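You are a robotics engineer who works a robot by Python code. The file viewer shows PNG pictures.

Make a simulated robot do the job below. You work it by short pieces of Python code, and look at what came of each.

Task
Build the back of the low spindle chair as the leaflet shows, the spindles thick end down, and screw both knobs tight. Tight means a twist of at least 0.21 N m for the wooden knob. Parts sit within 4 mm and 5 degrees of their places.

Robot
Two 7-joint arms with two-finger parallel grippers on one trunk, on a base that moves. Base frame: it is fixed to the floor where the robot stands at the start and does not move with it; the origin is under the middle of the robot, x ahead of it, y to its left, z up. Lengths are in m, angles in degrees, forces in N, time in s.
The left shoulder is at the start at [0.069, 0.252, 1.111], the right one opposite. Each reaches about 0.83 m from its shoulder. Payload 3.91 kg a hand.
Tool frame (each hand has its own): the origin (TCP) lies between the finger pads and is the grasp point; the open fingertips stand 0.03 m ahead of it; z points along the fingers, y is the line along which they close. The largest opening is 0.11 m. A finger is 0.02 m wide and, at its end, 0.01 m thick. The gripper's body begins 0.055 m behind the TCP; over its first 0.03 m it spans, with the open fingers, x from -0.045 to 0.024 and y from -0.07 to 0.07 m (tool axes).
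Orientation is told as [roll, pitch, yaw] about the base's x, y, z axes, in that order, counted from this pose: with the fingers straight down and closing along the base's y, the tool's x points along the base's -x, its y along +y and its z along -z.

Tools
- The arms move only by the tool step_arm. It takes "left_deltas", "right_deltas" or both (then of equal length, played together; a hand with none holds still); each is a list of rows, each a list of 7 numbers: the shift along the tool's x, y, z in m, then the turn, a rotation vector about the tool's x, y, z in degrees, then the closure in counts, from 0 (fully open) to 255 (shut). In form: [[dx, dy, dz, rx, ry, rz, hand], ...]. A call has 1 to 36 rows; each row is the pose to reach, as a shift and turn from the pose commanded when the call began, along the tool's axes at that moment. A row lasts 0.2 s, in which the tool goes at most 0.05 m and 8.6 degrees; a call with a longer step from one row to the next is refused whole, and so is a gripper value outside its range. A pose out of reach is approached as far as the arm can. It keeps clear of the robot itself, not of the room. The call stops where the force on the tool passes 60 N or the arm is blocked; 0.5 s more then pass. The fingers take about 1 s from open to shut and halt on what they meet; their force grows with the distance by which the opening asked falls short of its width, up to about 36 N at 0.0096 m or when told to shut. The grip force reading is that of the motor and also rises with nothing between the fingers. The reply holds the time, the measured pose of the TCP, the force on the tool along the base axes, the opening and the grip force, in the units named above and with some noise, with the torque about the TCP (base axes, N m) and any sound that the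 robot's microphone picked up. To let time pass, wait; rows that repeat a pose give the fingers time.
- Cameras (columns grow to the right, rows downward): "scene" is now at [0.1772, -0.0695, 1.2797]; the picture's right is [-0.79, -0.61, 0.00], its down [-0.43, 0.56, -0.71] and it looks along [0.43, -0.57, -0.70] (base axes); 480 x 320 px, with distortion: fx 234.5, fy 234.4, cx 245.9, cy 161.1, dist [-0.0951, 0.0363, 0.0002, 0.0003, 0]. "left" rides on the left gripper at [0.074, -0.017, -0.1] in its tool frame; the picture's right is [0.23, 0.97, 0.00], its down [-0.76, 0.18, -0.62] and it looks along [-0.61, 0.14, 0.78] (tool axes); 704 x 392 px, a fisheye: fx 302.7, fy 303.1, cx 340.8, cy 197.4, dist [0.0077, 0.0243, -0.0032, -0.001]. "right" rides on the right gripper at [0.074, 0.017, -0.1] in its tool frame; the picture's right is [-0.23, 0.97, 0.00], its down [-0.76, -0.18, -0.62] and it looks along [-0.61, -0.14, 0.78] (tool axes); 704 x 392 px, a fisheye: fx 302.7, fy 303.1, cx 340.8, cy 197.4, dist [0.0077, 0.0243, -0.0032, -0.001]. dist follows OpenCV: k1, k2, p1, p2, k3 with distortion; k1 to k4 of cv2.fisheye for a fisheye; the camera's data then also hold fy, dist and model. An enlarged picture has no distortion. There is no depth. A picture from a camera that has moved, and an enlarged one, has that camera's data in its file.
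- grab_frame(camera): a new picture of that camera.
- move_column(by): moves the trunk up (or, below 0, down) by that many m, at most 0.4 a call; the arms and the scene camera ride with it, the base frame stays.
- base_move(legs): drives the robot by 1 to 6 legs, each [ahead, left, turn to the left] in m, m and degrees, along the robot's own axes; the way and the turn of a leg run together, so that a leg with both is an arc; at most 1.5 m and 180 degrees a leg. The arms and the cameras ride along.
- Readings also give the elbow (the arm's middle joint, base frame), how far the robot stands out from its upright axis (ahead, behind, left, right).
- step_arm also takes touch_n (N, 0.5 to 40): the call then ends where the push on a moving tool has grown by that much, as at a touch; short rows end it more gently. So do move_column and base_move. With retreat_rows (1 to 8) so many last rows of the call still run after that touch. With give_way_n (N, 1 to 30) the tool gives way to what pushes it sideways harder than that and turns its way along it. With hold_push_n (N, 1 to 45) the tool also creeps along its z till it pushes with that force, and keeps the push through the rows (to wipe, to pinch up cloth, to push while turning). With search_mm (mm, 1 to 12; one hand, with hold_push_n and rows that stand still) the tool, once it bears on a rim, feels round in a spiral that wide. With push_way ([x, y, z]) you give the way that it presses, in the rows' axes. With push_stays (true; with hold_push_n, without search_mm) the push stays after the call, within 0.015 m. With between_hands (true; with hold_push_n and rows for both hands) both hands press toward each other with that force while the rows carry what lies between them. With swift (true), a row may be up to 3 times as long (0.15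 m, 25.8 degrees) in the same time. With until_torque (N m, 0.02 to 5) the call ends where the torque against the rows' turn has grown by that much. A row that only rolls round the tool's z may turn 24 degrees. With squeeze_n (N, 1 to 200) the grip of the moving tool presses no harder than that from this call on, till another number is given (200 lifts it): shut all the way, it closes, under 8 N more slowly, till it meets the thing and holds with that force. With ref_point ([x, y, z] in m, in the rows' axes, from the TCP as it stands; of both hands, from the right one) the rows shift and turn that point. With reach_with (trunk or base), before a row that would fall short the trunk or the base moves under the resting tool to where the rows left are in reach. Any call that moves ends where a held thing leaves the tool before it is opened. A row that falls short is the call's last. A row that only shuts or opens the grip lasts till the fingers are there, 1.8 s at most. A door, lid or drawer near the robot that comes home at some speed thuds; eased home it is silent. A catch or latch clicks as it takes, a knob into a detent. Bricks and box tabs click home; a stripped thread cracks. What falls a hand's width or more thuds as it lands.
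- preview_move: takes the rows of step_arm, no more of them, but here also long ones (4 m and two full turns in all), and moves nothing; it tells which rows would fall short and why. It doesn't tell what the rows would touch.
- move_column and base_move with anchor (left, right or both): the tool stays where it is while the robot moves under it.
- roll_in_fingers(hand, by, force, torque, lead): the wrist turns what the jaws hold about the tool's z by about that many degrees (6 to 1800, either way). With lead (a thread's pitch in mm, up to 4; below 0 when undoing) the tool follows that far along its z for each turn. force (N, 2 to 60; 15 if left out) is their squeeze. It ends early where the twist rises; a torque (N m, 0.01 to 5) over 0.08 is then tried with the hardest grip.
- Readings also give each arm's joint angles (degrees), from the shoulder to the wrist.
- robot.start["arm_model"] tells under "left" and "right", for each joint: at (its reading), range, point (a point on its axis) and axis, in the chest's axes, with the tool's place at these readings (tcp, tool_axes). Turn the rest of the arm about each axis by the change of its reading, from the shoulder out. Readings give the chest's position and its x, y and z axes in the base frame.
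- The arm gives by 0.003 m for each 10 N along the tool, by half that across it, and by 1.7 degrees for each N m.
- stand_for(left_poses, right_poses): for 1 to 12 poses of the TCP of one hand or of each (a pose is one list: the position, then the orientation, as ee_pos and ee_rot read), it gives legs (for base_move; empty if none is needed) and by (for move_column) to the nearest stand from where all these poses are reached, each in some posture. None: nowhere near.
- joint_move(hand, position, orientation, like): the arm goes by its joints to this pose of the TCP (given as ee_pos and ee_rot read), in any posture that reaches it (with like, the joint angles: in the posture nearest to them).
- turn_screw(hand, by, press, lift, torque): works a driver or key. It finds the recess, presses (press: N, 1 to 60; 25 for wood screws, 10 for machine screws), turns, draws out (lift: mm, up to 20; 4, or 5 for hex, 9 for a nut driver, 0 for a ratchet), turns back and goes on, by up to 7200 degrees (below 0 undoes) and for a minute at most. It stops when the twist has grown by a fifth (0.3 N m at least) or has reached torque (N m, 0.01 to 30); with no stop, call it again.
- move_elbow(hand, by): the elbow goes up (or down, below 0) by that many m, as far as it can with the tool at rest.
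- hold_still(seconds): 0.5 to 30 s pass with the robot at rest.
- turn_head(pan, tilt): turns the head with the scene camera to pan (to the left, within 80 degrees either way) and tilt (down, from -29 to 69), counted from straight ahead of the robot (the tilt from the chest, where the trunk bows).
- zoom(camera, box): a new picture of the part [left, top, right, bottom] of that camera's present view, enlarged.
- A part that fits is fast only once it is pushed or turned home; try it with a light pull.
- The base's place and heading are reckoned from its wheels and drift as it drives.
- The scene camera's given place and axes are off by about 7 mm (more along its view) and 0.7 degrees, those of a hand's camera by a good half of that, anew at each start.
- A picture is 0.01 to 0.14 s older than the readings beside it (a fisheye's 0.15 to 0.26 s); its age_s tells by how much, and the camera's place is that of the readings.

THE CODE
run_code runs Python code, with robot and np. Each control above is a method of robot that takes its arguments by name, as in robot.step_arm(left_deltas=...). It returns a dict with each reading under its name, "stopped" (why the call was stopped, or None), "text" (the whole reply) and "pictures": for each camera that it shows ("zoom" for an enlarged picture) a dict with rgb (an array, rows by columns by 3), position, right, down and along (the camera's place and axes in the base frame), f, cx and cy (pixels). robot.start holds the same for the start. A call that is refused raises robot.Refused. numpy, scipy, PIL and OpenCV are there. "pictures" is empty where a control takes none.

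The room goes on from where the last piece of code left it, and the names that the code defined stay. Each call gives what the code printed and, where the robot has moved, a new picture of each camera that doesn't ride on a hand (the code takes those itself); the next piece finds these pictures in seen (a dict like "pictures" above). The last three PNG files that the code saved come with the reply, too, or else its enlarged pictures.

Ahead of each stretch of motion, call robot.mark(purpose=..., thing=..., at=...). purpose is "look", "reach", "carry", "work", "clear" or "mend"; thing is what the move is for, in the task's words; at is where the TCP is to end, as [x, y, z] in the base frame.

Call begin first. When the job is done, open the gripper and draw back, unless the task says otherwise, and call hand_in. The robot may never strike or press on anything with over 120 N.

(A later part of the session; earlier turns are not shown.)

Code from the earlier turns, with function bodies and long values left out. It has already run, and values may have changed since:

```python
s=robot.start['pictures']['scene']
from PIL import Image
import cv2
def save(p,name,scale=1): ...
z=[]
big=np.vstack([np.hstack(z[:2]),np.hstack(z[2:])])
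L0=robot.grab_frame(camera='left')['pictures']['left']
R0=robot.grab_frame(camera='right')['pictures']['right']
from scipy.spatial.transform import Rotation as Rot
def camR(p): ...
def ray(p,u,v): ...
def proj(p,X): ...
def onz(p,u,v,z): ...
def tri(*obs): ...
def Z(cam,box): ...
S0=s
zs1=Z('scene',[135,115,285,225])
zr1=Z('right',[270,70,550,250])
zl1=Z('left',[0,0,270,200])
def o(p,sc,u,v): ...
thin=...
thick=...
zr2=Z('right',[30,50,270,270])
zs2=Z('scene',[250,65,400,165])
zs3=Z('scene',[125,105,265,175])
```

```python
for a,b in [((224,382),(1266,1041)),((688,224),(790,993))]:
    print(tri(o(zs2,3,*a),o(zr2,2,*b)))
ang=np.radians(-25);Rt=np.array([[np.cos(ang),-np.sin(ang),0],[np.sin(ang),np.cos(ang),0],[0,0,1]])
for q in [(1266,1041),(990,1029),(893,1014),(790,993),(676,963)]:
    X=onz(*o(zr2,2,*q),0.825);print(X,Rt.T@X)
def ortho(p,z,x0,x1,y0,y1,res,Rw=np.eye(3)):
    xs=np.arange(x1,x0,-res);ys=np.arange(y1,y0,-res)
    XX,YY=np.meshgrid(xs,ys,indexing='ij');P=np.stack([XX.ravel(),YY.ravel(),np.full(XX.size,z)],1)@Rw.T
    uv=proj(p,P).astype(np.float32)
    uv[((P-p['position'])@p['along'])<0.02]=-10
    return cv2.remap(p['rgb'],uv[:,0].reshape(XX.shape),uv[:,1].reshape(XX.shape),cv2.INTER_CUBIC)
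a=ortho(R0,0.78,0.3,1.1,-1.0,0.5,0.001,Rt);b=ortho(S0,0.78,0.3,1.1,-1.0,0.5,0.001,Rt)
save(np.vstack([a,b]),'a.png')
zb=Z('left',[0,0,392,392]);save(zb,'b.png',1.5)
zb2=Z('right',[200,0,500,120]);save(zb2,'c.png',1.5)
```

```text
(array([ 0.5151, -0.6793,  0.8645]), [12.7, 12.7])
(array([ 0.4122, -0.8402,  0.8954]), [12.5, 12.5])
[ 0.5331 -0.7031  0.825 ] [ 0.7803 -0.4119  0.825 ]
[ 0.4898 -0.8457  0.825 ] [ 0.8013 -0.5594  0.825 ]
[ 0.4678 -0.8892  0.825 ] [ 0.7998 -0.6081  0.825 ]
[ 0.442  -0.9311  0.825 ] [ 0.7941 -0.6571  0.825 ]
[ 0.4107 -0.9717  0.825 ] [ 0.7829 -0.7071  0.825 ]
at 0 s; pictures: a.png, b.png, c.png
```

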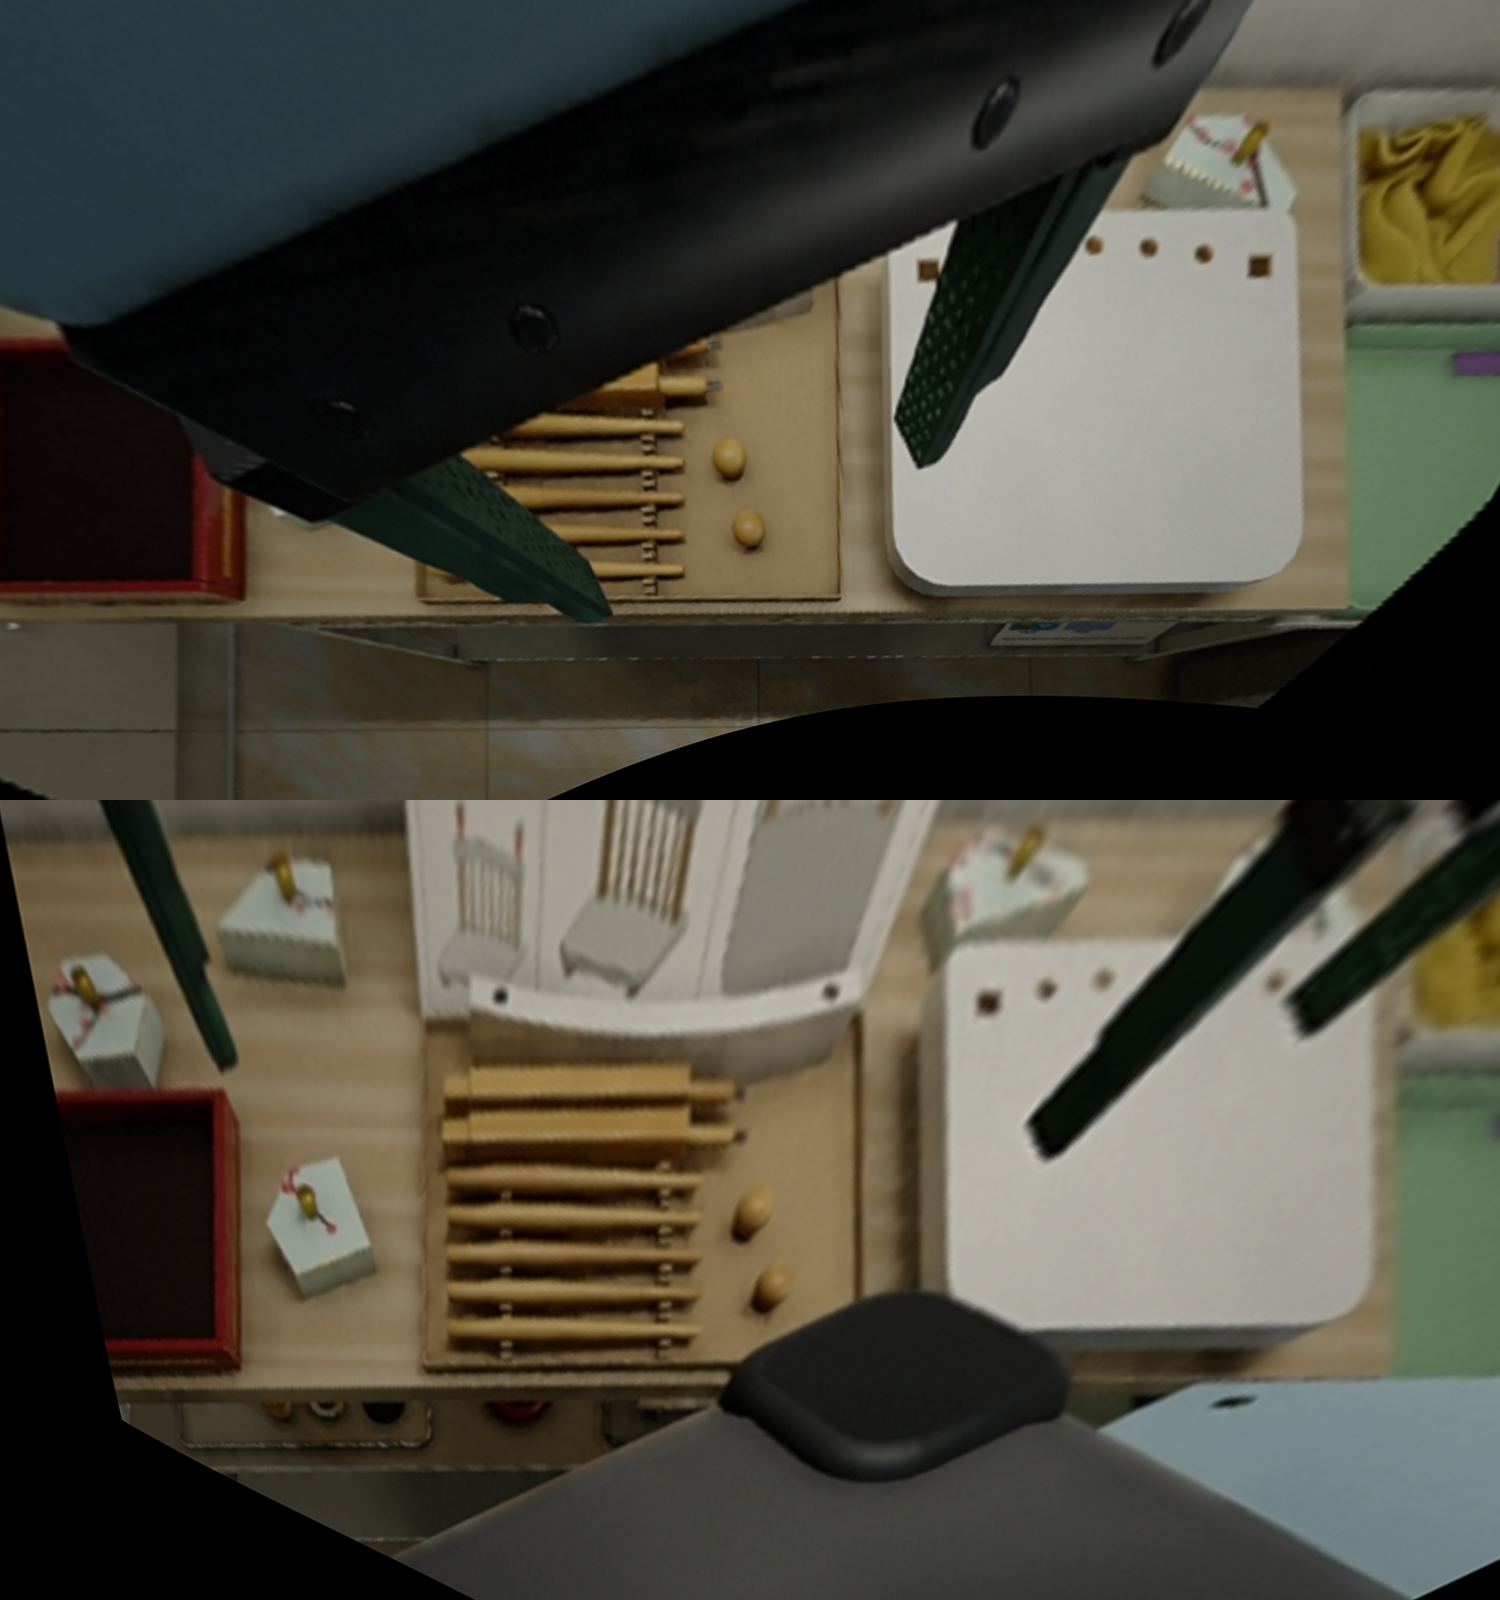

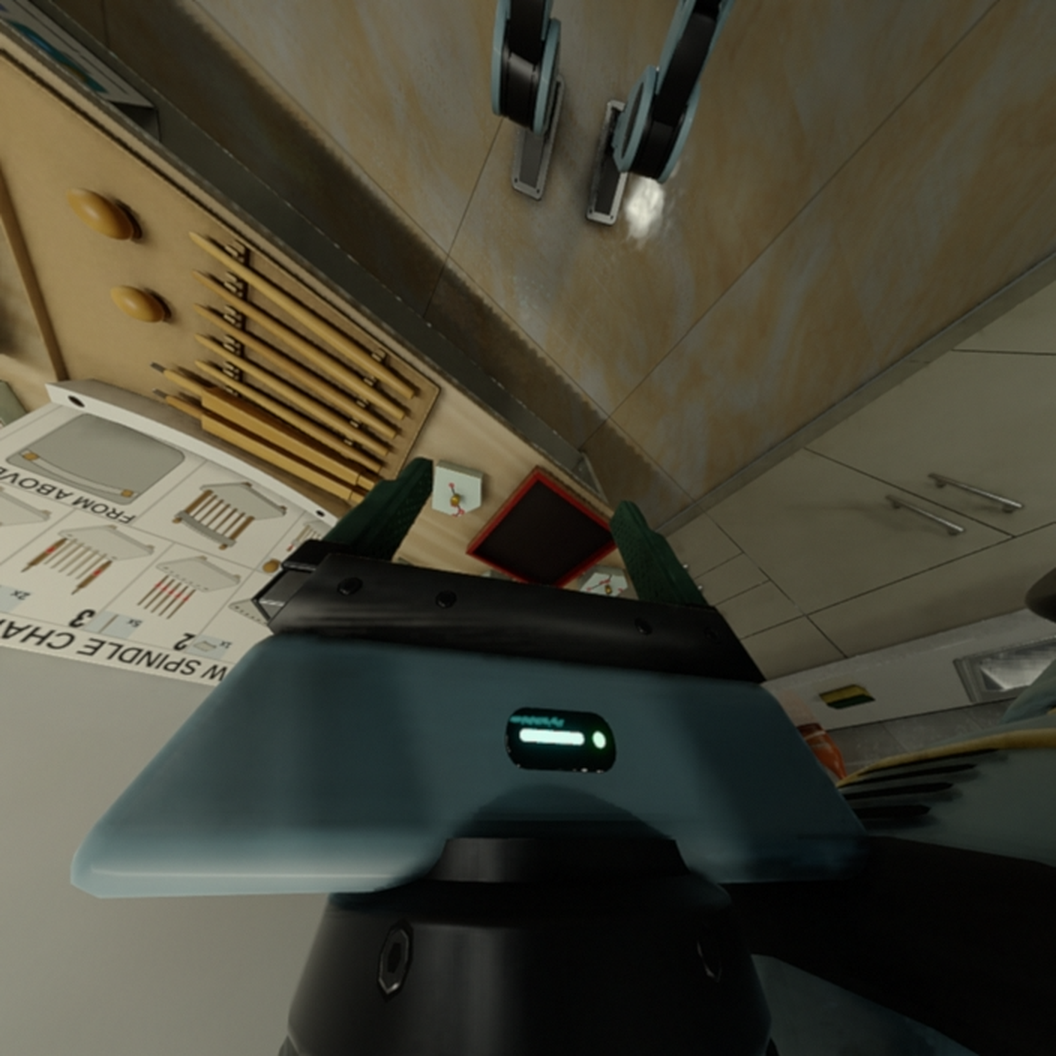

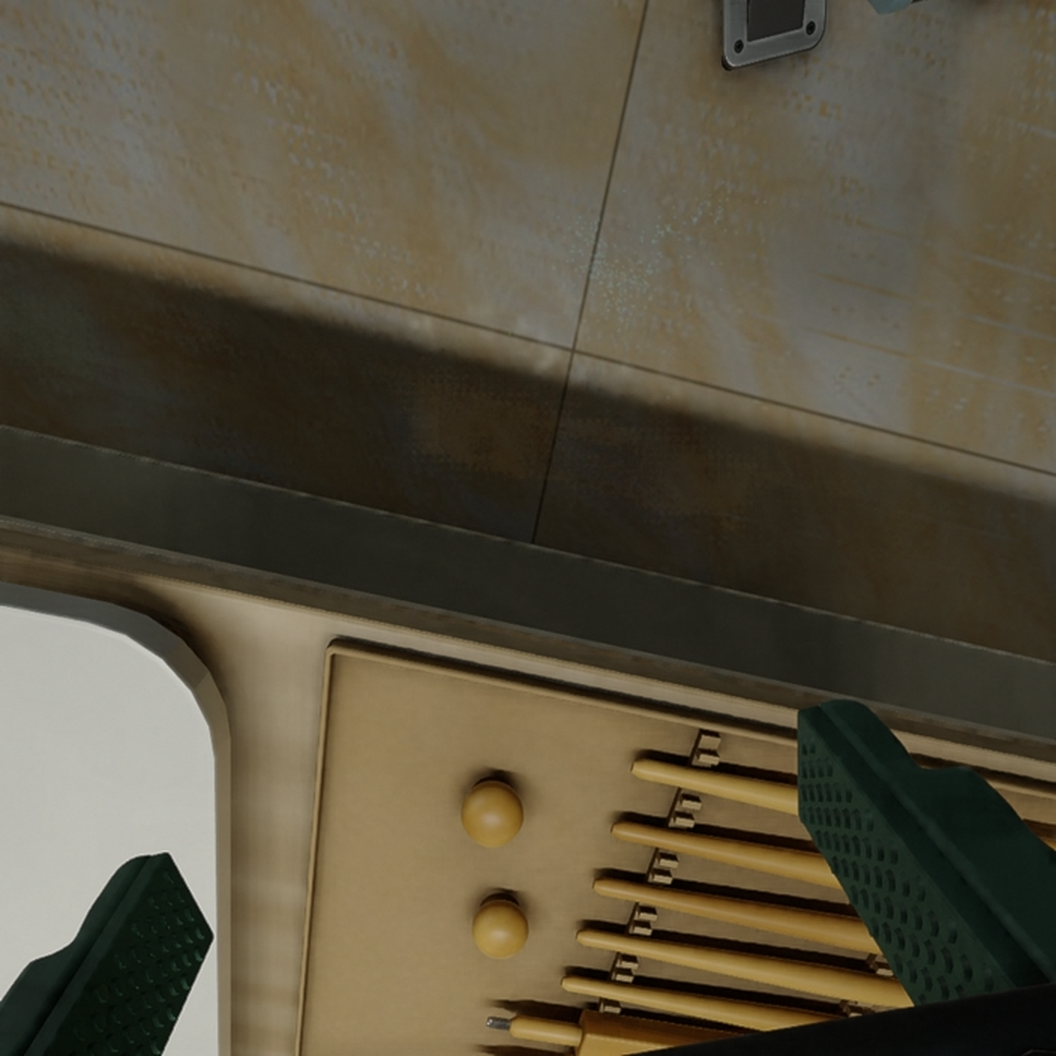

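```python
print('toe',onz(*o(zb,1.5,527,197),0.02),onz(*o(zb,1.5,600,222),0.02))
for z in (0.3,0.4,0.5): print('knee',onz(*o(zb,1.5,520,125),z),onz(*o(zb,1.5,650,178),z))
print('toe2',tri(o(zb,1.5,513,188),o(zb2,1.5,727,68)),tri(o(zb,1.5,540,199),o(zb2,1.5,820,45)))
AM=robot.start['arm_model']
def fk(hand,q,chest=None):
    m=AM[hand];R=np.eye(3);t=np.zeros(3);pts=[];axs=[]
    for i in range(7):
        p=np.array(m['point'][i]);a=np.array(m['axis'][i]);a=a/np.linalg.norm(a)
        pts.append(R@p+t);axs.append(R@a)
        Ri=Rot.from_rotvec(a*np.radians(q[i]-m['at'][i])).as_matrix()
        t=R@(p-Ri@p)+t;R=R@Ri
    P=R@np.array(m['tcp'])+t;Rm=R@np.array(m['tool_axes']).T
    pts=np.array(pts);axs=np.array(axs)
    if chest is not None:
        c,C=chest;P=C@P+c;Rm=C@Rm;pts=pts@C.T+c;axs=axs@C.T
    return P,Rm,pts,axs
def chest_of(r): return np.array(r['chest position']),np.array(r['chest axes']).T
R_DOWN=np.diag([-1.,1,-1])
def rpy2R(rpy): return Rot.from_euler('xyz',rpy,degrees=True).as_matrix()@R_DOWN
def R2rpy(R): return Rot.from_matrix(R@R_DOWN.T).as_euler('xyz',degrees=True)
ch0=chest_of(robot.start)
for h in('left','right'):
    P,Rm,pts,axs=fk(h,robot.start[h+'_joint angles'],ch0);print(P,R2rpy(Rm));print(pts)
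    print('zero pose');P,Rm,pts,axs=fk(h,[0]*7);print(P,Rm,pts,axs,sep='\n')
```

```text
toe [ 0.1065 -0.1085  0.02  ] [0.1015 0.1182 0.02  ]
knee [ 0.0951 -0.1243  0.3   ] [0.0931 0.1618 0.3   ]
knee [ 0.1301 -0.1141  0.4   ] [0.1283 0.1397 0.4   ]
knee [ 0.1652 -0.1039  0.5   ] [0.1636 0.1176 0.5   ]
toe2 (array([ 0.0848, -0.1521, -0.013 ]), [7.0, 7.0]) (array([ 0.0911, -0.0686,  0.0038]), [6.3, 6.3])
[ 0.4786 -0.016   1.0855] [0.0654 0.0158 0.0387]
[[ 0.0691  0.1812  1.1109]
 [ 0.0691  0.2512  1.1109]
 [ 0.1684  0.2597  1.1172]
 [ 0.4015  0.2524  1.1446]
 [ 0.4463  0.1702  1.1868]
 [ 0.4786 -0.0162  1.2755]
 [ 0.4786 -0.0161  1.2205]]
zero pose
[ 0.02    0.2519 -0.8299]
[[-1.      0.      0.    ]
 [ 0.0001  1.     -0.0001]
 [-0.     -0.0001 -0.9999]]
[[ 0.02    0.182   0.    ]
 [ 0.02    0.252   0.    ]
 [ 0.02    0.252  -0.0998]
 [ 0.05    0.252  -0.3328]
 [ 0.02    0.252  -0.431 ]
 [ 0.02    0.2519 -0.6399]
 [ 0.0199  0.2519 -0.6949]]
[[ 0.     -1.      0.    ]
 [ 1.      0.     -0.    ]
 [-0.      0.0001  1.    ]
 [ 0.     -1.      0.0001]
 [ 0.      0.0001  1.    ]
 [-0.     -1.      0.0001]
 [-0.      0.0001  1.    ]]
[ 0.2894 -0.4392  1.0858] [ 0.1059 -0.0753  0.0056]
[[ 0.0691 -0.1828  1.1109]
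 [ 0.0691 -0.2528  1.1109]
 [ 0.039  -0.3369  1.1555]
 [-0.0032 -0.5381  1.269 ]
 [ 0.0974 -0.5222  1.2823]
 [ 0.2892 -0.4396  1.2757]
 [ 0.2893 -0.4394  1.2208]]
zero pose
[ 0.0197 -0.2519 -0.8299]
[[-1.      0.0001 -0.0001]
 [ 0.0001  1.      0.0001]
 [ 0.0001  0.0001 -1.    ]]
[[ 0.02   -0.182   0.    ]
 [ 0.02   -0.252   0.    ]
 [ 0.02   -0.252  -0.0998]
 [ 0.05   -0.252  -0.3328]
 [ 0.0199 -0.252  -0.431 ]
 [ 0.0198 -0.252  -0.64  ]
 [ 0.0198 -0.2519 -0.6949]]
[[ 0.     -1.      0.    ]
 [-1.      0.      0.0001]
 [-0.0001  0.     -1.    ]
 [-0.     -1.     -0.    ]
 [-0.0001  0.     -1.    ]
 [-0.0001 -1.     -0.0001]
 [-0.0001  0.0001 -1.    ]]
at 0 s; pictures: none, as the robot has not moved
```

```python
def Rz(a): return Rot.from_euler('z',a,degrees=True).as_matrix()
def Ry(a): return Rot.from_euler('y',a,degrees=True).as_matrix()
def Rx(a): return Rot.from_euler('x',a,degrees=True).as_matrix()
RNG=np.array(AM['left']['range'])
def jac(hand,q,ch):
    P,Rm,pts,axs=fk(hand,q,ch)
    return P,Rm,pts,np.vstack([np.cross(axs,P-pts).T,axs.T])
def ik(hand,P,R,q0,ch,it=60,null=0.3):
    q=np.array(q0,float);mid=RNG.mean(1);half=(RNG[:,1]-RNG[:,0])/2
    for k in range(it):
        p,Rm,pts,J=jac(hand,q,ch)
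        e=np.r_[P-p,Rot.from_matrix(R@Rm.T).as_rotvec()*0.3];J=J.copy();J[3:]*=0.3
        Ji=J.T@np.linalg.inv(J@J.T+1e-5*np.eye(6))
        u=(q-mid)/half;g=-u**7*null*(k<it-6)
        dq=Ji@e+(np.eye(7)-Ji@J)@g*0.3
        n=np.abs(dq).max()
        if n>0.2:dq*=0.2/n
        q=np.clip(q+np.degrees(dq),RNG[:,0],RNG[:,1])
    p,Rm,pts,J=jac(hand,q,ch)
    return q,np.linalg.norm(P-p),np.degrees(Rot.from_matrix(R@Rm.T).magnitude()),pts[3]
from scipy.spatial.transform import Slerp
def simpath(hand,poses,q0,ch,n=10,pr=True):
    q=np.array(q0,float);p,Rm,_,_=fk(hand,q,ch)
    for name,P,R in poses:
        P=np.array(P,float);sl=Slerp([0,1],Rot.from_matrix([Rm,R]));w=0;wa=0;m6=999
        for t in np.linspace(0,1,n+1)[1:]:
            q,e,ea,el=ik(hand,p+(P-p)*t,sl(t).as_matrix(),q,ch,it=14);w=max(w,e);wa=max(wa,ea);m6=min(m6,abs(q[5]))
        if pr: print(f'{name:8s}',np.round(q).astype(int),'err',round(w*1000),round(wa),'min|j6|',round(m6),'elbow',np.round(el,2))
        p,Rm=P,R
    return q
def Rgr(th): # grasp: thick end (+y) on camera side
    return Rz(90)@Ry(-th)@Rz(180)@R_DOWN
def Rin(th,yaw=0): return Rz(yaw)@Ry(-(90-th))@R_DOWN
print(Rgr(30),Rin(30))
for hand,by in (('left',-0.45),('right',-0.22)):
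    b=np.array([0.2,by,0]);print(hand,by)
    poses=[('g1',(0.533,-0.02,0.81),Rgr(30)),('up',(0.55,-0.06,0.95),Rgr(30)),('h5',(0.776,-0.657,0.91),Rin(30)),('up',(0.55,-0.06,0.95),Rgr(30)),('g5',(0.672,-0.02,0.81),Rgr(30)),('h1',(0.776,-0.46,0.91),Rin(30)),('p2',(0.745,-0.02,0.81),Rgr(30)),('hpR',(0.766,-0.707,0.91),Rin(30))]
    simpath(hand,[(n,np.array(P)-b,R) for n,P,R in poses],robot.start[hand+'_joint angles'],ch0)
```

```text
[[ 0.     1.     0.   ]
 [ 0.866 -0.     0.5  ]
 [ 0.5   -0.    -0.866]] [[-0.5    0.     0.866]
 [ 0.     1.     0.   ]
 [-0.866  0.    -0.5  ]]
left -0.45
g1       [ 118   77 -118  134   54  -96  -27] err 0 0 min|j6| 96 elbow [0.17 0.57 1.09]
up       [ 134   73 -106  138   79 -113  -27] err 0 0 min|j6| 98 elbow [0.19 0.56 1.14]
h5       [109 -23 -99  61  24 -82  96] err 3 0 min|j6| 82 elbow [0.36 0.09 1.06]
up       [ 139   72 -111  138   79 -111  -27] err 0 0 min|j6| 87 elbow [0.19 0.56 1.14]
g5       [ 115   60 -109  106   62  -92  -39] err 0 0 min|j6| 92 elbow [0.26 0.53 1.09]
h1       [ 99  13 -87 104  11 -91  87] err 0 0 min|j6| 79 elbow [0.38 0.3  1.  ]
p2       [ 114   51 -106   88   64  -90  -47] err 0 0 min|j6| 76 elbow [0.3  0.49 1.08]
hpR      [102 -23 -92  49  14 -81  89] err 118 9 min|j6| 81 elbow [0.35 0.09 1.03]
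right -0.22
g1       [-66 147  89 116  64 -72 172] err 322 28 min|j6| 40 elbow [ 0.36 -0.41  1.08]
up       [-66 147  97 118  79 -73 172] err 311 27 min|j6| 72 elbow [ 0.36 -0.41  1.09]
h5       [-35 103  41 113  15 -31  88] err 164 11 min|j6| 31 elbow [ 0.16 -0.57  1.13]
up       [-64 147  95 118  80 -70 172] err 220 15 min|j6| 45 elbow [ 0.36 -0.41  1.1 ]
g5       [-66 147  82  95  77 -54 172] err 314 23 min|j6| 54 elbow [ 0.36 -0.41  1.08]
h1       [-46 131  51 123  14 -62 108] err 273 25 min|j6| 58 elbow [ 0.3  -0.49  1.15]
p2       [-66 147  81  83  86 -49 172] err 340 32 min|j6| 49 elbow [ 0.36 -0.41  1.08]
hpR      [-29  97  36 109  21 -24  76] err 273 27 min|j6| 24 elbow [ 0.13 -0.58  1.12]
at 0 s; pictures: none, as the robot has not moved
```

```python
def wrap(a): return (np.array(a)+180)%360-180
def allik(hand,P,R,ch,step=10):
    sg=1 if hand=='left' else -1
    c,C=ch;P=C.T@(np.array(P,float)-c);R=C.T@R
    S=np.array([0.02,sg*0.252,0]);W=P-0.19*R[:,2]-S;D=np.linalg.norm(W)
    e0=np.array([0.03,0,-0.3328]);f0=np.array([-0.03,0,-0.3072])
    a=np.linalg.norm(e0);b=np.linalg.norm(f0)
    cs=(D*D-a*a-b*b)/(2*a*b)
    if abs(cs)>1: return []
    off=np.degrees(np.arctan2(0.03,0.3328)+np.arctan2(0.03,0.3072))
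    q4=np.degrees(np.arccos(cs))+off
    if q4>144: return []
    R4=Ry(-q4);w0=e0+R4@f0
    A=Rot.align_vectors([W/D],[w0/D])[0].as_matrix();out=[]
    for ps in range(0,360,step):
        R3=Rot.from_rotvec(W/D*np.radians(ps)).as_matrix()@A
        y,x,z=Rot.from_matrix(R3).as_euler('YXZ',degrees=True)
        Rw=(R3@R4).T@R@R_DOWN.T
        z1,y1,z2=Rot.from_matrix(Rw).as_euler('ZYZ',degrees=True)
        for (yy,xx,zz) in ((y,x,z),(y+180,180-x,z+180)):
            for (a1,b1,c1) in ((z1,y1,z2),(z1+180,-y1,z2+180)):
                q=wrap([-yy,sg*xx,sg*zz,q4,sg*a1,-b1,sg*c1])
                m=np.minimum(q-RNG[:,0],RNG[:,1]-q).min()
                if m>=0: out.append((m,q,C@(S+R3@e0)+c))
    return out
import warnings;warnings.filterwarnings('ignore')
def show(hand,name,P,R,ch,b=np.zeros(3),zmin=0.9):
    sol=allik(hand,np.array(P)-b,R,ch)
    sol=[s_ for s_ in sol if s_[2][2]>zmin]
    txt=f'{name:7s} n={len(sol):2d}'
    for sgn in (-1,1):
        ss=[s_ for s_ in sol if s_[1][5]*sgn>0]
        if ss:
            m,q,el=max(ss,key=lambda s_:s_[0]);txt+=f' | m{m:.0f} {np.round(q).astype(int)} el{np.round(el,2)}'
    print(txt)
for hand,by in (('right',-0.22),('right',-0.15),('left',-0.45),('left',-0.55),('right',-0.55)):
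    b=np.array([0.2,by,0]);print(hand,by)
    for n,P,R in [('g1',(0.533,-0.02,0.81),Rgr(30)),('g5',(0.672,-0.02,0.81),Rgr(30)),('p2',(0.745,-0.02,0.81),Rgr(30)),('h5',(0.776,-0.657,0.91),Rin(30)),('h1',(0.776,-0.46,0.91),Rin(30)),('hpL',(0.766,-0.41,0.91),Rin(30)),('hpR',(0.766,-0.707,0.91),Rin(30)),
      ('rail+',(0.78,-0.17,0.83),Rz(90)@R_DOWN),('rail-',(0.78,-0.17,0.83),Rz(-90)@R_DOWN),('put+',(0.8,-0.56,1.12),Rz(90)@R_DOWN),('put-',(0.8,-0.56,1.12),Rz(-90)@R_DOWN),('kR',(0.78,-0.707,1.11),R_DOWN),('kL',(0.78,-0.41,1.11),R_DOWN)]:
        show(hand,n,P,R,ch0,b)
```

```text
right -0.22
g1      n=17 | m15 [ 112   -7 -108   98   68  -46 -157] el[ 0.39 -0.19  1.06] | m19 [  90   -4  -89   98 -123   67   11] el[ 0.36 -0.2   0.95]
g5      n=24 | m13 [ 86  -9 -70  71  60 -72 159] el[ 0.35 -0.17  0.94] | m17 [102  -6 -92  71 -99  55 -14] el[ 0.38 -0.19  1.01]
p2      n=26 | m10 [103 -13 -90  47  92 -57 145] el[ 0.37 -0.15  1.02] | m10 [103 -13 -90  47 -88  57 -35] el[ 0.37 -0.15  1.02]
h5      n=30 | m31 [-20 111  20 113   4 -30 106] el[ 0.18 -0.56  1.17] | m19 [  38   57   -5  113 -145   51 -151] el[ 0.13 -0.53  0.93]
h1      n=12 | m21 [ 128   51 -122  123   14  -63  103] el[ 0.3  -0.5   1.13]
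hpL     n=16 | m20 [ 131   41 -125  124   17  -70  111] el[ 0.33 -0.45  1.15] | m2 [ 146   29 -144  124 -162   65  -50] el[ 0.35 -0.4   1.22]
hpR     n=41 | m35 [ -8 111   4 109  -7 -22 118] el[ 0.17 -0.56  1.19] | m25 [  31   70   -5  109 -138   39 -147] el[ 0.1  -0.56  1.  ]
rail+   n=29 | m18 [110  -5 -92  52  84 -83 -32] el[ 0.39 -0.19  1.06] | m18 [110  -5 -92  52 -96  83 148] el[ 0.39 -0.19  1.06]
rail-   n=29 | m18 [110  -5 -92  52  84 -83 148] el[ 0.39 -0.19  1.06] | m18 [110  -5 -92  52 -96  83 -32] el[ 0.39 -0.19  1.06]
put+    n=36 | m16 [ 154   37 -118   64  117  -97  -68] el[ 0.31 -0.43  1.26] | m16 [ 154   37 -118   64  -63   97  112] el[ 0.31 -0.43  1.26]
put-    n=36 | m16 [ 154   37 -118   64  117  -97  112] el[ 0.31 -0.43  1.26] | m16 [ 154   37 -118   64  -63   97  -68] el[ 0.31 -0.43  1.26]
kR      n=30 | m20 [ 146   -3  105   56 -120  -95  -51] el[ 0.37 -0.27  1.26] | m20 [146  -3 105  56  60  95 129] el[ 0.37 -0.27  1.26]
kL      n=14 | m18 [ 147   28 -103   74  113  -97   44] el[ 0.34 -0.38  1.25] | m18 [ 147   28 -103   74  -67   97 -136] el[ 0.34 -0.38  1.25]
right -0.15
g1      n=19 | m22 [ 125   -1 -120  111   65  -33 -145] el[ 0.4  -0.22  1.13] | m31 [  95    8  -93  111 -122   64   14] el[ 0.37 -0.27  0.97]
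g5      n=21 | m15 [ 130   -5 -130   85  123  -23  157] el[ 0.4  -0.2   1.16] | m29 [ 100    6  -90   85 -102   57  -13] el[ 0.39 -0.26  1.  ]
p2      n=27 | m23 [ 97   0 -80  65  81 -63 149] el[ 0.38 -0.23  0.99] | m24 [102   1 -88  65 -91  58 -30] el[ 0.39 -0.23  1.01]
h5      n=41 | m39 [-13 105  14 105   7 -18  97] el[ 0.15 -0.57  1.16] | m27 [  43   79  -23  105 -137   30 -140] el[ 0.11 -0.58  1.04]
h1      n=16 | m22 [-39 122  42 122  10 -52 107] el[ 0.26 -0.52  1.16] | m1 [  59   56  -38  122 -163   63 -125] el[ 0.19 -0.52  0.95]
hpL     n=12 | m19 [ 132   54 -127  125   13  -61  105] el[ 0.28 -0.51  1.14]
hpR     n=45 | m45 [ -5  99   9  99  26 -10  74] el[ 0.13 -0.58  1.14] | m27 [ -4 114  -6  99 137  13 -25] el[ 0.17 -0.56  1.2 ]
rail+   n=28 | m31 [109   8 -91  66  82 -84 -31] el[ 0.4  -0.27  1.05] | m24 [ 124    4 -118   66  -73   68  148] el[ 0.4  -0.25  1.13]
rail-   n=28 | m24 [ 124    4 -118   66  107  -68  148] el[ 0.4  -0.25  1.13] | m31 [109   8 -91  66 -98  84 -31] el[ 0.4  -0.27  1.05]
put+    n=40 | m16 [ 153   41 -119   58  114  -99  -77] el[ 0.3  -0.45  1.25] | m16 [ 153   41 -119   58  -66   99  103] el[ 0.3  -0.45  1.25]
put-    n=40 | m16 [ 153   41 -119   58  114  -99  103] el[ 0.3  -0.45  1.25] | m16 [ 153   41 -119   58  -66   99  -77] el[ 0.3  -0.45  1.25]
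kR      n=50 | m21 [ 149   13  117   39 -134  -94  -46] el[ 0.35 -0.35  1.26] | m21 [149  13 117  39  46  94 134] el[ 0.35 -0.35  1.26]
kL      n=22 | m16 [ 154   34 -116   75  118  -93   35] el[ 0.32 -0.42  1.27] | m16 [ 154   34 -116   75  -62   93 -145] el[ 0.32 -0.42  1.27]
left -0.45
g1      n=17 | m10 [ 109   78 -109  134   53  -98  -28] el[0.17 0.57 1.08] | m10 [ 109   78 -109  134 -127   98  152] el[0.17 0.57 1.08]
g5      n=22 | m27 [ 123   58 -119  106   65  -88  -37] el[0.27 0.52 1.11] | m27 [ 123   58 -119  106 -115   88  143] el[0.27 0.52 1.11]
p2      n=27 | m29 [ 119   49 -114   88   68  -86  -46] el[0.31 0.49 1.1 ] | m29 [ 119   49 -114   88 -112   86  134] el[0.31 0.49 1.1 ]
h5      n= 2 | m0 [102 -23 -90  61  13 -84  89] el[0.35 0.1  1.03]
h1      n=20 | m31 [ 125    8 -115  104   30  -81  114] el[0.4  0.27 1.14] | m18 [ 132    4 -123  104 -146   77  -59] el[0.4  0.25 1.17]
hpL     n=18 | m32 [ 123   18 -113  112   25  -83  111] el[0.39 0.33 1.12] | m16 [ 137   10 -128  112 -148   75  -54] el[0.39 0.28 1.19]
hpR     n= 0
rail+   n=30 | m41 [ 119   42 -106   83   92  -74  131] el[0.34 0.45 1.1 ] | m41 [ 119   42 -106   83  -88   74  -49] el[0.34 0.45 1.1 ]
rail-   n=30 | m41 [ 119   42 -106   83   92  -74  -49] el[0.34 0.45 1.1 ] | m41 [ 119   42 -106   83  -88   74  131] el[0.34 0.45 1.1 ]
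put+    n= 0
put-    n= 0
kR      n= 0
kL      n=18 | m21 [ 149    6 -109   60  123  -93   50] el[0.36 0.26 1.27] | m21 [ 149    6 -109   60  -57   93 -130] el[0.36 0.26 1.27]
left -0.55
g1      n=33 | m19 [  1  81   6 125  46 -95 -53] el[0.07 0.58 1.05] | m19 [   1   81    6  125 -134   95  127] el[0.07 0.58 1.05]
g5      n=42 | m27 [ 124   68 -120   99   62  -82  -52] el[0.22 0.55 1.11] | m27 [ 124   68 -120   99 -118   82  128] el[0.22 0.55 1.11]
p2      n=51 | m34 [ 118   57 -113   80   66  -80  -59] el[0.27 0.52 1.1 ] | m34 [ 118   57 -113   80 -114   80  121] el[0.27 0.52 1.1 ]
h5      n=17 | m19 [104  -4 -92  87  15 -90  92] el[0.39 0.2  1.02] | m15 [ 123   -8 -113   87 -145   81  -69] el[0.39 0.18 1.12]
h1      n=16 | m29 [101  30 -89 115  13 -85  88] el[0.36 0.39 1.02] | m11 [ 141   14 -136  115 -151   69  -50] el[0.38 0.31 1.22]
hpL     n=18 | m23 [ 74  33 -59 121   3 -85  64] el[0.29 0.41 0.92] | m6 [ 140   25 -136  121 -158   70  -54] el[0.37 0.37 1.2 ]
hpR     n=16 | m11 [100 -12 -88  77  11 -90  89] el[0.37 0.15 1.01] | m9 [ 112  -14 -102   77 -155   86  -79] el[0.38 0.14 1.07]
rail+   n=52 | m41 [ 118   50 -105   78   93  -74  117] el[0.3  0.49 1.1 ] | m41 [ 118   50 -105   78  -87   74  -63] el[0.3  0.49 1.1 ]
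rail-   n=52 | m41 [ 118   50 -105   78   93  -74  -63] el[0.3  0.49 1.1 ] | m41 [ 118   50 -105   78  -87   74  117] el[0.3  0.49 1.1 ]
put+    n=18 | m16 [ 145   -7 -106   38  121  -99  134] el[0.37 0.18 1.25] | m16 [ 145   -7 -106   38  -59   99  -46] el[0.37 0.18 1.25]
put-    n=18 | m16 [ 145   -7 -106   38  121  -99  -46] el[0.37 0.18 1.25] | m16 [ 145   -7 -106   38  -59   99  134] el[0.37 0.18 1.25]
kR      n= 0
kL      n=16 | m20 [ 148   21 -106   71  117  -95   47] el[0.35 0.35 1.26] | m20 [ 148   21 -106   71  -63   95 -133] el[0.35 0.35 1.26]
right -0.55
g1      n= 0
g5      n= 0
p2      n= 0
h5      n=16 | m27 [ 121   30 -112  117   20  -79  106] el[ 0.37 -0.39  1.11] | m9 [ 137   21 -130  117 -155   72  -57] el[ 0.38 -0.35  1.19]
h1      n=19 | m22 [105  -1 -93  90  16 -90  93] el[ 0.39 -0.22  1.03] | m17 [ 125   -6 -114   90 -145   80  -67] el[ 0.4  -0.19  1.13]
hpL     n=18 | m13 [101 -10 -90  81  12 -91  90] el[ 0.38 -0.17  1.01] | m10 [ 114  -11 -103   81 -154   86  -77] el[ 0.39 -0.16  1.07]
hpR     n=18 | m22 [ 127   37 -119  122   18  -75  109] el[ 0.35 -0.43  1.13] | m5 [ 142   26 -138  122 -159   68  -53] el[ 0.36 -0.38  1.21]
rail+   n= 0
rail-   n= 0
put+    n=20 | m18 [ 147   -4 -110   43  125  -97  -46] el[ 0.37 -0.2   1.26] | m18 [ 147   -4 -110   43  -55   97  134] el[ 0.37 -0.2   1.26]
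put-    n=20 | m18 [ 147   -4 -110   43  125  -97  134] el[ 0.37 -0.2   1.26] | m18 [ 147   -4 -110   43  -55   97  -46] el[ 0.37 -0.2   1.26]
kR      n=16 | m20 [ 150   23 -108   72  118  -94   45] el[ 0.35 -0.36  1.26] | m20 [ 150   23 -108   72  -62   94 -135] el[ 0.35 -0.36  1.26]
kL      n= 0
at 0 s; pictures: none, as the robot has not moved
```

```python
zb=Z('right',[0,0,392,392]);save(zb,'b.png',1.5)
save(ortho(zb,0.0,-0.4,0.9,-1.5,0.4,0.002,Rt),'a.png')
def chT(bx,by,hd,ch=ch0): return (Rz(hd)@ch[0]+np.array([bx,by,0]),Rz(hd)@ch[1])
for st in ((0.22,-0.57,-10),(0.21,-0.55,-15),(0.22,-0.6,0)):
    ch=chT(*st);print(st)
    for n,P,R in [('g1',(0.533,-0.02,0.81),Rgr(30)),('p2',(0.745,-0.02,0.81),Rgr(30)),('h5',(0.776,-0.657,0.91),Rin(30)),('h1',(0.776,-0.46,0.91),Rin(30)),('hpL',(0.766,-0.41,0.91),Rin(30)),('hpR',(0.766,-0.707,0.91),Rin(30)),
      ('rail+',(0.78,-0.17,0.83),Rz(90)@R_DOWN),('rail-',(0.78,-0.17,0.83),Rz(-90)@R_DOWN),('put+',(0.8,-0.56,1.14),Rz(90)@R_DOWN),('put-',(0.8,-0.56,1.14),Rz(-90)@R_DOWN),('kR',(0.78,-0.707,1.13),R_DOWN),('kL',(0.78,-0.41,1.13),R_DOWN)]:
        show('left',n,P,R,ch)
```

```text
(0.22, -0.57, -10)
g1      n=58 | m14 [-29  52  46 130  36 -99 -72] el[ 0.24 -0.04  1.  ] | m14 [ -29   52   46  130 -144   99  108] el[ 0.24 -0.04  1.  ]
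p2      n=49 | m34 [-32 107  28  92  69 -71 -54] el[ 0.5  -0.05  1.14] | m34 [ -32  107   28   92 -111   71  126] el[ 0.5  -0.05  1.14]
h5      n=20 | m25 [ 131    3 -122  104   39  -86  126] el[ 0.65 -0.4   1.17] | m23 [ 131    3 -122  104 -141   86  -54] el[ 0.65 -0.4   1.17]
h1      n=18 | m14 [ 70  41 -57 130   1 -94  71] el[ 0.55 -0.17  0.92] | m6 [ 138   36 -134  130 -158   82  -55] el[ 0.63 -0.21  1.18]
hpL     n=15 | m9 [ 56  46 -42 135   1 -89  63] el[ 0.5  -0.14  0.9 ] | m0 [ 145   41 -145  135 -164   78  -51] el[ 0.61 -0.18  1.21]
hpR     n=20 | m21 [ 120    0 -109   96   33  -94  115] el[ 0.65 -0.42  1.11] | m20 [ 127   -3 -116   96 -141   89  -59] el[ 0.65 -0.43  1.14]
rail+   n=54 | m35 [102  74 -84  93  85 -80 119] el[ 0.5  -0.05  1.08] | m35 [102  74 -84  93 -95  80 -61] el[ 0.5  -0.05  1.08]
rail-   n=54 | m35 [102  74 -84  93  85 -80 -61] el[ 0.5  -0.05  1.08] | m35 [102  74 -84  93 -95  80 119] el[ 0.5  -0.05  1.08]
put+    n=14 | m17 [ 153   16 -110   68  124  -95  147] el[ 0.61 -0.32  1.29] | m17 [ 153   16 -110   68  -56   95  -33] el[ 0.61 -0.32  1.29]
put-    n=14 | m17 [ 153   16 -110   68  124  -95  -33] el[ 0.61 -0.32  1.29] | m17 [ 153   16 -110   68  -56   95  147] el[ 0.61 -0.32  1.29]
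kR      n=19 | m15 [ 146   -8 -101   42  119 -100   60] el[ 0.61 -0.46  1.25] | m15 [ 146   -8 -101   42  -61  100 -120] el[ 0.61 -0.46  1.25]
kL      n=20 | m15 [ 153   42 -104   89  115 -100   56] el[ 0.59 -0.18  1.26] | m15 [ 153   42 -104   89  -65  100 -124] el[ 0.59 -0.18  1.26]
(0.21, -0.55, -15)
g1      n=57 | m12 [ -27   43   48  132   32 -102  -76] el[ 0.23 -0.04  0.97] | m12 [ -27   43   48  132 -148  102  104] el[ 0.23 -0.04  0.97]
p2      n=50 | m42 [-15 105   9  96  70 -69 -51] el[ 0.51 -0.04  1.16] | m42 [ -15  105    9   96 -110   69  129] el[ 0.51 -0.04  1.16]
h5      n=18 | m24 [ 126    9 -117  104   36  -91  122] el[ 0.67 -0.39  1.14] | m23 [ 133    5 -124  104 -139   86  -52] el[ 0.66 -0.4   1.18]
h1      n=18 | m13 [ 70  44 -56 131   1 -96  74] el[ 0.57 -0.16  0.93] | m7 [ 140   37 -137  131 -157   84  -52] el[ 0.65 -0.22  1.19]
hpL     n=16 | m7 [ 54  48 -40 137   0 -91  66] el[ 0.52 -0.13  0.91] | m2 [ -32  138   32  137 -162   80  -48] el[ 0.63 -0.18  1.21]
hpR     n=20 | m22 [ 128   -1 -118   96   42  -89  123] el[ 0.65 -0.44  1.15] | m22 [ 128   -1 -118   96 -138   89  -57] el[ 0.65 -0.44  1.15]
rail+   n=50 | m38 [-25 109  28  96  99 -62 121] el[ 0.53 -0.05  1.16] | m38 [-25 109  28  96 -81  62 -59] el[ 0.53 -0.05  1.16]
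rail-   n=50 | m38 [-25 109  28  96  99 -62 -59] el[ 0.53 -0.05  1.16] | m38 [-25 109  28  96 -81  62 121] el[ 0.53 -0.05  1.16]
put+    n=16 | m17 [ 151   21 -105   70  119  -98  152] el[ 0.63 -0.31  1.27] | m17 [ 151   21 -105   70  -61   98  -28] el[ 0.63 -0.31  1.27]
put-    n=16 | m17 [ 151   21 -105   70  119  -98  -28] el[ 0.63 -0.31  1.27] | m17 [ 151   21 -105   70  -61   98  152] el[ 0.63 -0.31  1.27]
kR      n=18 | m17 [ 151   -6 -116   43  132  -95   59] el[ 0.6  -0.46  1.27] | m17 [ 151   -6 -116   43  -48   95 -121] el[ 0.6  -0.46  1.27]
kL      n=18 | m12 [-22 135  69  91 117 -98  57] el[ 0.59 -0.17  1.26] | m12 [ -22  135   69   91  -63   98 -123] el[ 0.59 -0.17  1.26]
(0.22, -0.6, 0)
g1      n=47 | m22 [-21  74  32 122  43 -92 -65] el[ 0.25 -0.02  1.04] | m22 [ -21   74   32  122 -137   92  115] el[ 0.25 -0.02  1.04]
p2      n=50 | m35 [ 112   64 -103   80   61  -80  -66] el[ 0.46 -0.06  1.08] | m35 [ 112   64 -103   80 -119   80  114] el[ 0.46 -0.06  1.08]
h5      n=20 | m25 [ 114    4 -103  100   23  -90  105] el[ 0.62 -0.36  1.08] | m19 [ 128   -1 -117  100 -145   82  -62] el[ 0.62 -0.38  1.15]
h1      n=16 | m21 [ 73  34 -59 123   2 -87  64] el[ 0.5  -0.19  0.91] | m6 [ 140   25 -136  123 -158   72  -53] el[ 0.59 -0.23  1.2 ]
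hpL     n=14 | m16 [ 71  43 -57 128   6 -82  66] el[ 0.48 -0.14  0.93] | m1 [ 146   30 -145  128 -163   68  -49] el[ 0.56 -0.2   1.23]
hpR     n=16 | m20 [103  -3 -92  92  14 -95  94] el[ 0.61 -0.4   1.02] | m15 [ 123   -8 -112   92 -146   86  -66] el[ 0.61 -0.42  1.12]
rail+   n=52 | m37 [113  58 -97  80  89 -78 112] el[ 0.49 -0.08  1.09] | m37 [113  58 -97  80 -91  78 -68] el[ 0.49 -0.08  1.09]
rail-   n=52 | m37 [113  58 -97  80  89 -78 -68] el[ 0.49 -0.08  1.09] | m37 [113  58 -97  80 -91  78 112] el[ 0.49 -0.08  1.09]
put+    n=16 | m18 [ 150    5 -106   55  123  -97  138] el[ 0.58 -0.35  1.28] | m18 [ 150    5 -106   55  -57   97  -42] el[ 0.58 -0.35  1.28]
put-    n=16 | m18 [ 150    5 -106   55  123  -97  -42] el[ 0.58 -0.35  1.28] | m18 [ 150    5 -106   55  -57   97  138] el[ 0.58 -0.35  1.28]
kR      n= 0
kL      n=12 | m16 [ 150   30 -103   77  115  -99   47] el[ 0.55 -0.21  1.26] | m16 [ 150   30 -103   77  -65   99 -133] el[ 0.55 -0.21  1.26]
at 0 s; pictures: b.png, a.png
```

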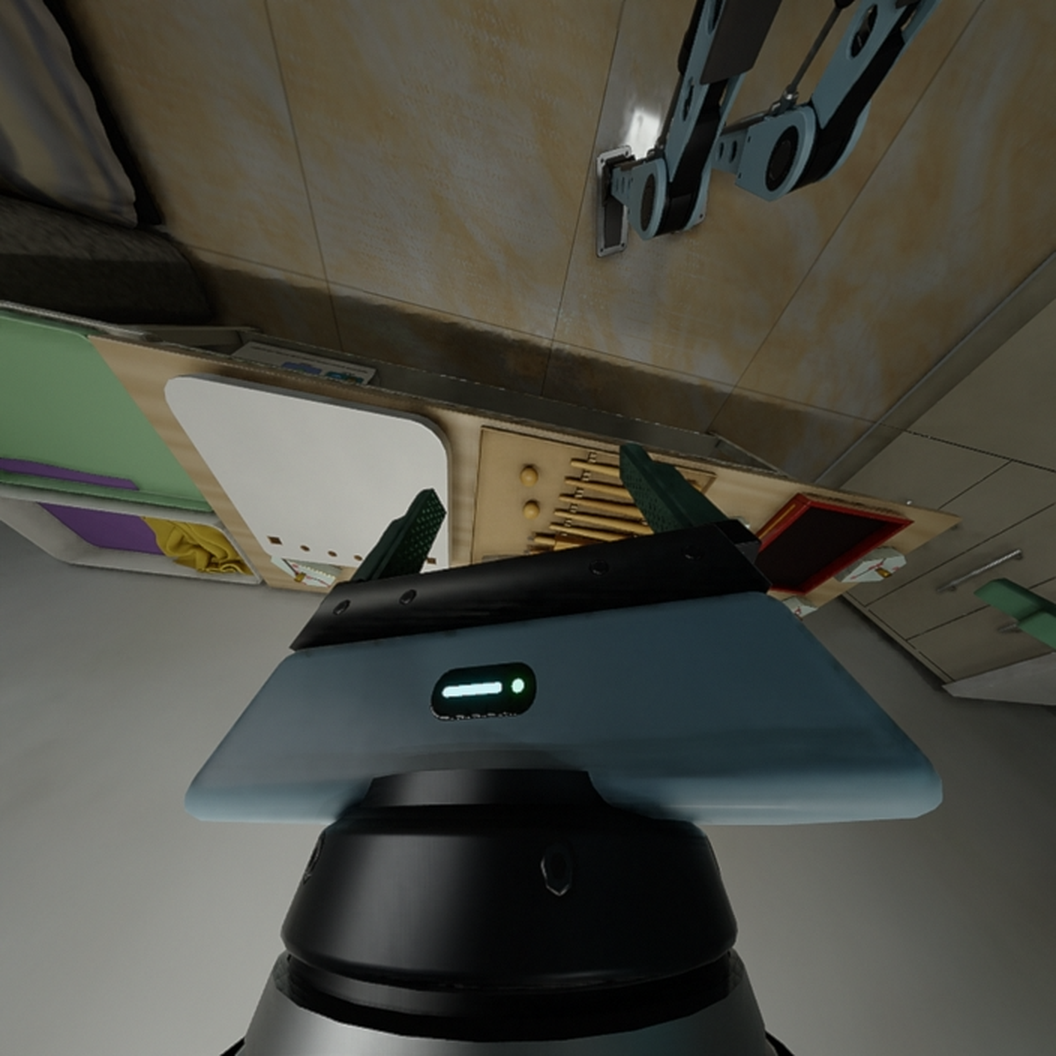

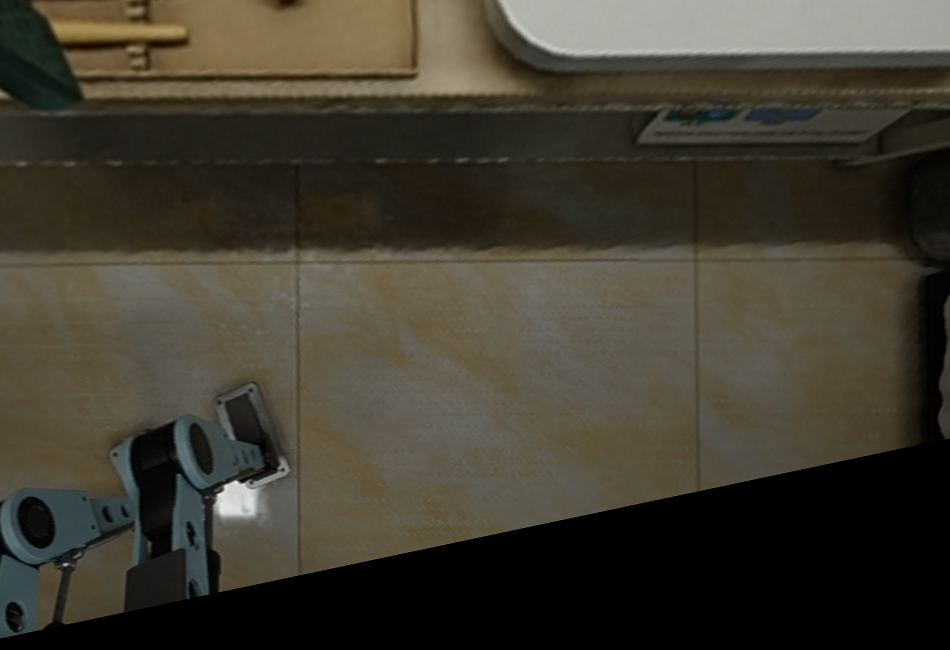

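```python
tgt=Rt@np.array([0.21,-0.57,0]);leg=Rz(34)@tgt;print(tgt,leg)
robot.mark(purpose='reach',thing='spindles and seat',at=list(map(float,tgt+Rz(-34)@np.array([0.4786,-0.014,1.086]))))
r=robot.base_move(legs=[[0,0,-34],[float(leg[0]),float(leg[1]),0]])
print(r['text'])
robot.mark(purpose='look',thing='seat and parts',at=r['left_ee_pos'])
r=robot.turn_head(pan=22,tilt=50)
print(r['text'])
L1=robot.grab_frame(camera='left')['pictures']['left'];R1=robot.grab_frame(camera='right')['pictures']['right']
save(L1,'l.png',1.5);save(R1,'r.png',1.5)
```

```text
[-0.0506 -0.6053  0.    ] [ 0.2966 -0.5301  0.    ]
t: 6.7
left_ee_pos: [0.3293, -0.8941, 1.0856]
left_ee_rot: [0.0, -0.1, -34.7]
left_wrist_force: [1.1, -0.6, 0.1]
left_ft_torque: [0.02, 0.0, 0.01]
left_gripper_width: 0.1103
left_gripper_force: 0.1
left_joint angles: [122.6, 4.9, -65.4, 83.9, 91.2, -115.2, 80.2]
left_elbow: [0.4198, -0.6285, 1.1466]
right_ee_pos: [-0.0669, -1.1338, 1.0863]
right_ee_rot: [0.0, -0.1, -34.7]
right_wrist_force: [-0.1, -0.1, 0.2]
right_ft_torque: [0.03, -0.01, 0.0]
right_gripper_width: 0.11
right_gripper_force: 0.1
right_joint angles: [63.0, 122.6, -18.0, 128.6, 123.2, -88.1, 23.3]
right_elbow: [-0.3635, -1.0477, 1.2665]
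trunk travel left (down, up): [-0.375, 0.139]
robot x, y, heading: [-0.0534, -0.6103, -35.0]
stands out: [0.525, 0.299, 0.323, 0.617]
chest position: [-0.0127, -0.6394, 1.1199]
chest axes: [[0.7196, -0.4976, -0.4844], [0.569, 0.8223, 0.0005], [0.3981, -0.276, 0.8748]]
head pan, tilt: [-52.6, 44.5]
t: 8.6
left_ee_pos: [0.3309, -0.8939, 1.0854]
left_ee_rot: [0.0, -0.1, -34.7]
left_wrist_force: [0.1, 0.2, 0.4]
left_ft_torque: [0.02, 0.02, -0.02]
left_gripper_width: 0.1103
left_gripper_force: 0.0
left_joint angles: [122.6, 4.9, -65.4, 84.0, 91.2, -115.2, 80.2]
left_elbow: [0.4197, -0.6295, 1.1422]
right_ee_pos: [-0.066, -1.1335, 1.0861]
right_ee_rot: [0.0, -0.1, -34.7]
right_wrist_force: [0.3, -0.1, 0.5]
right_ft_torque: [0.0, 0.01, -0.01]
right_gripper_width: 0.11
right_gripper_force: 0.1
right_joint angles: [63.0, 122.6, -18.0, 128.6, 123.2, -88.1, 23.3]
right_elbow: [-0.3635, -1.0477, 1.2665]
trunk travel left (down, up): [-0.375, 0.139]
robot x, y, heading: [-0.0534, -0.6103, -35.0]
stands out: [0.525, 0.3, 0.323, 0.616]
chest position: [-0.0125, -0.6389, 1.1199]
chest axes: [[0.7195, -0.4978, -0.4843], [0.569, 0.8223, 0.0], [0.3983, -0.2756, 0.8749]]
head pan, tilt: [22.0, 50.0]
at 9 s; pictures: scene, l.png, r.png
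```

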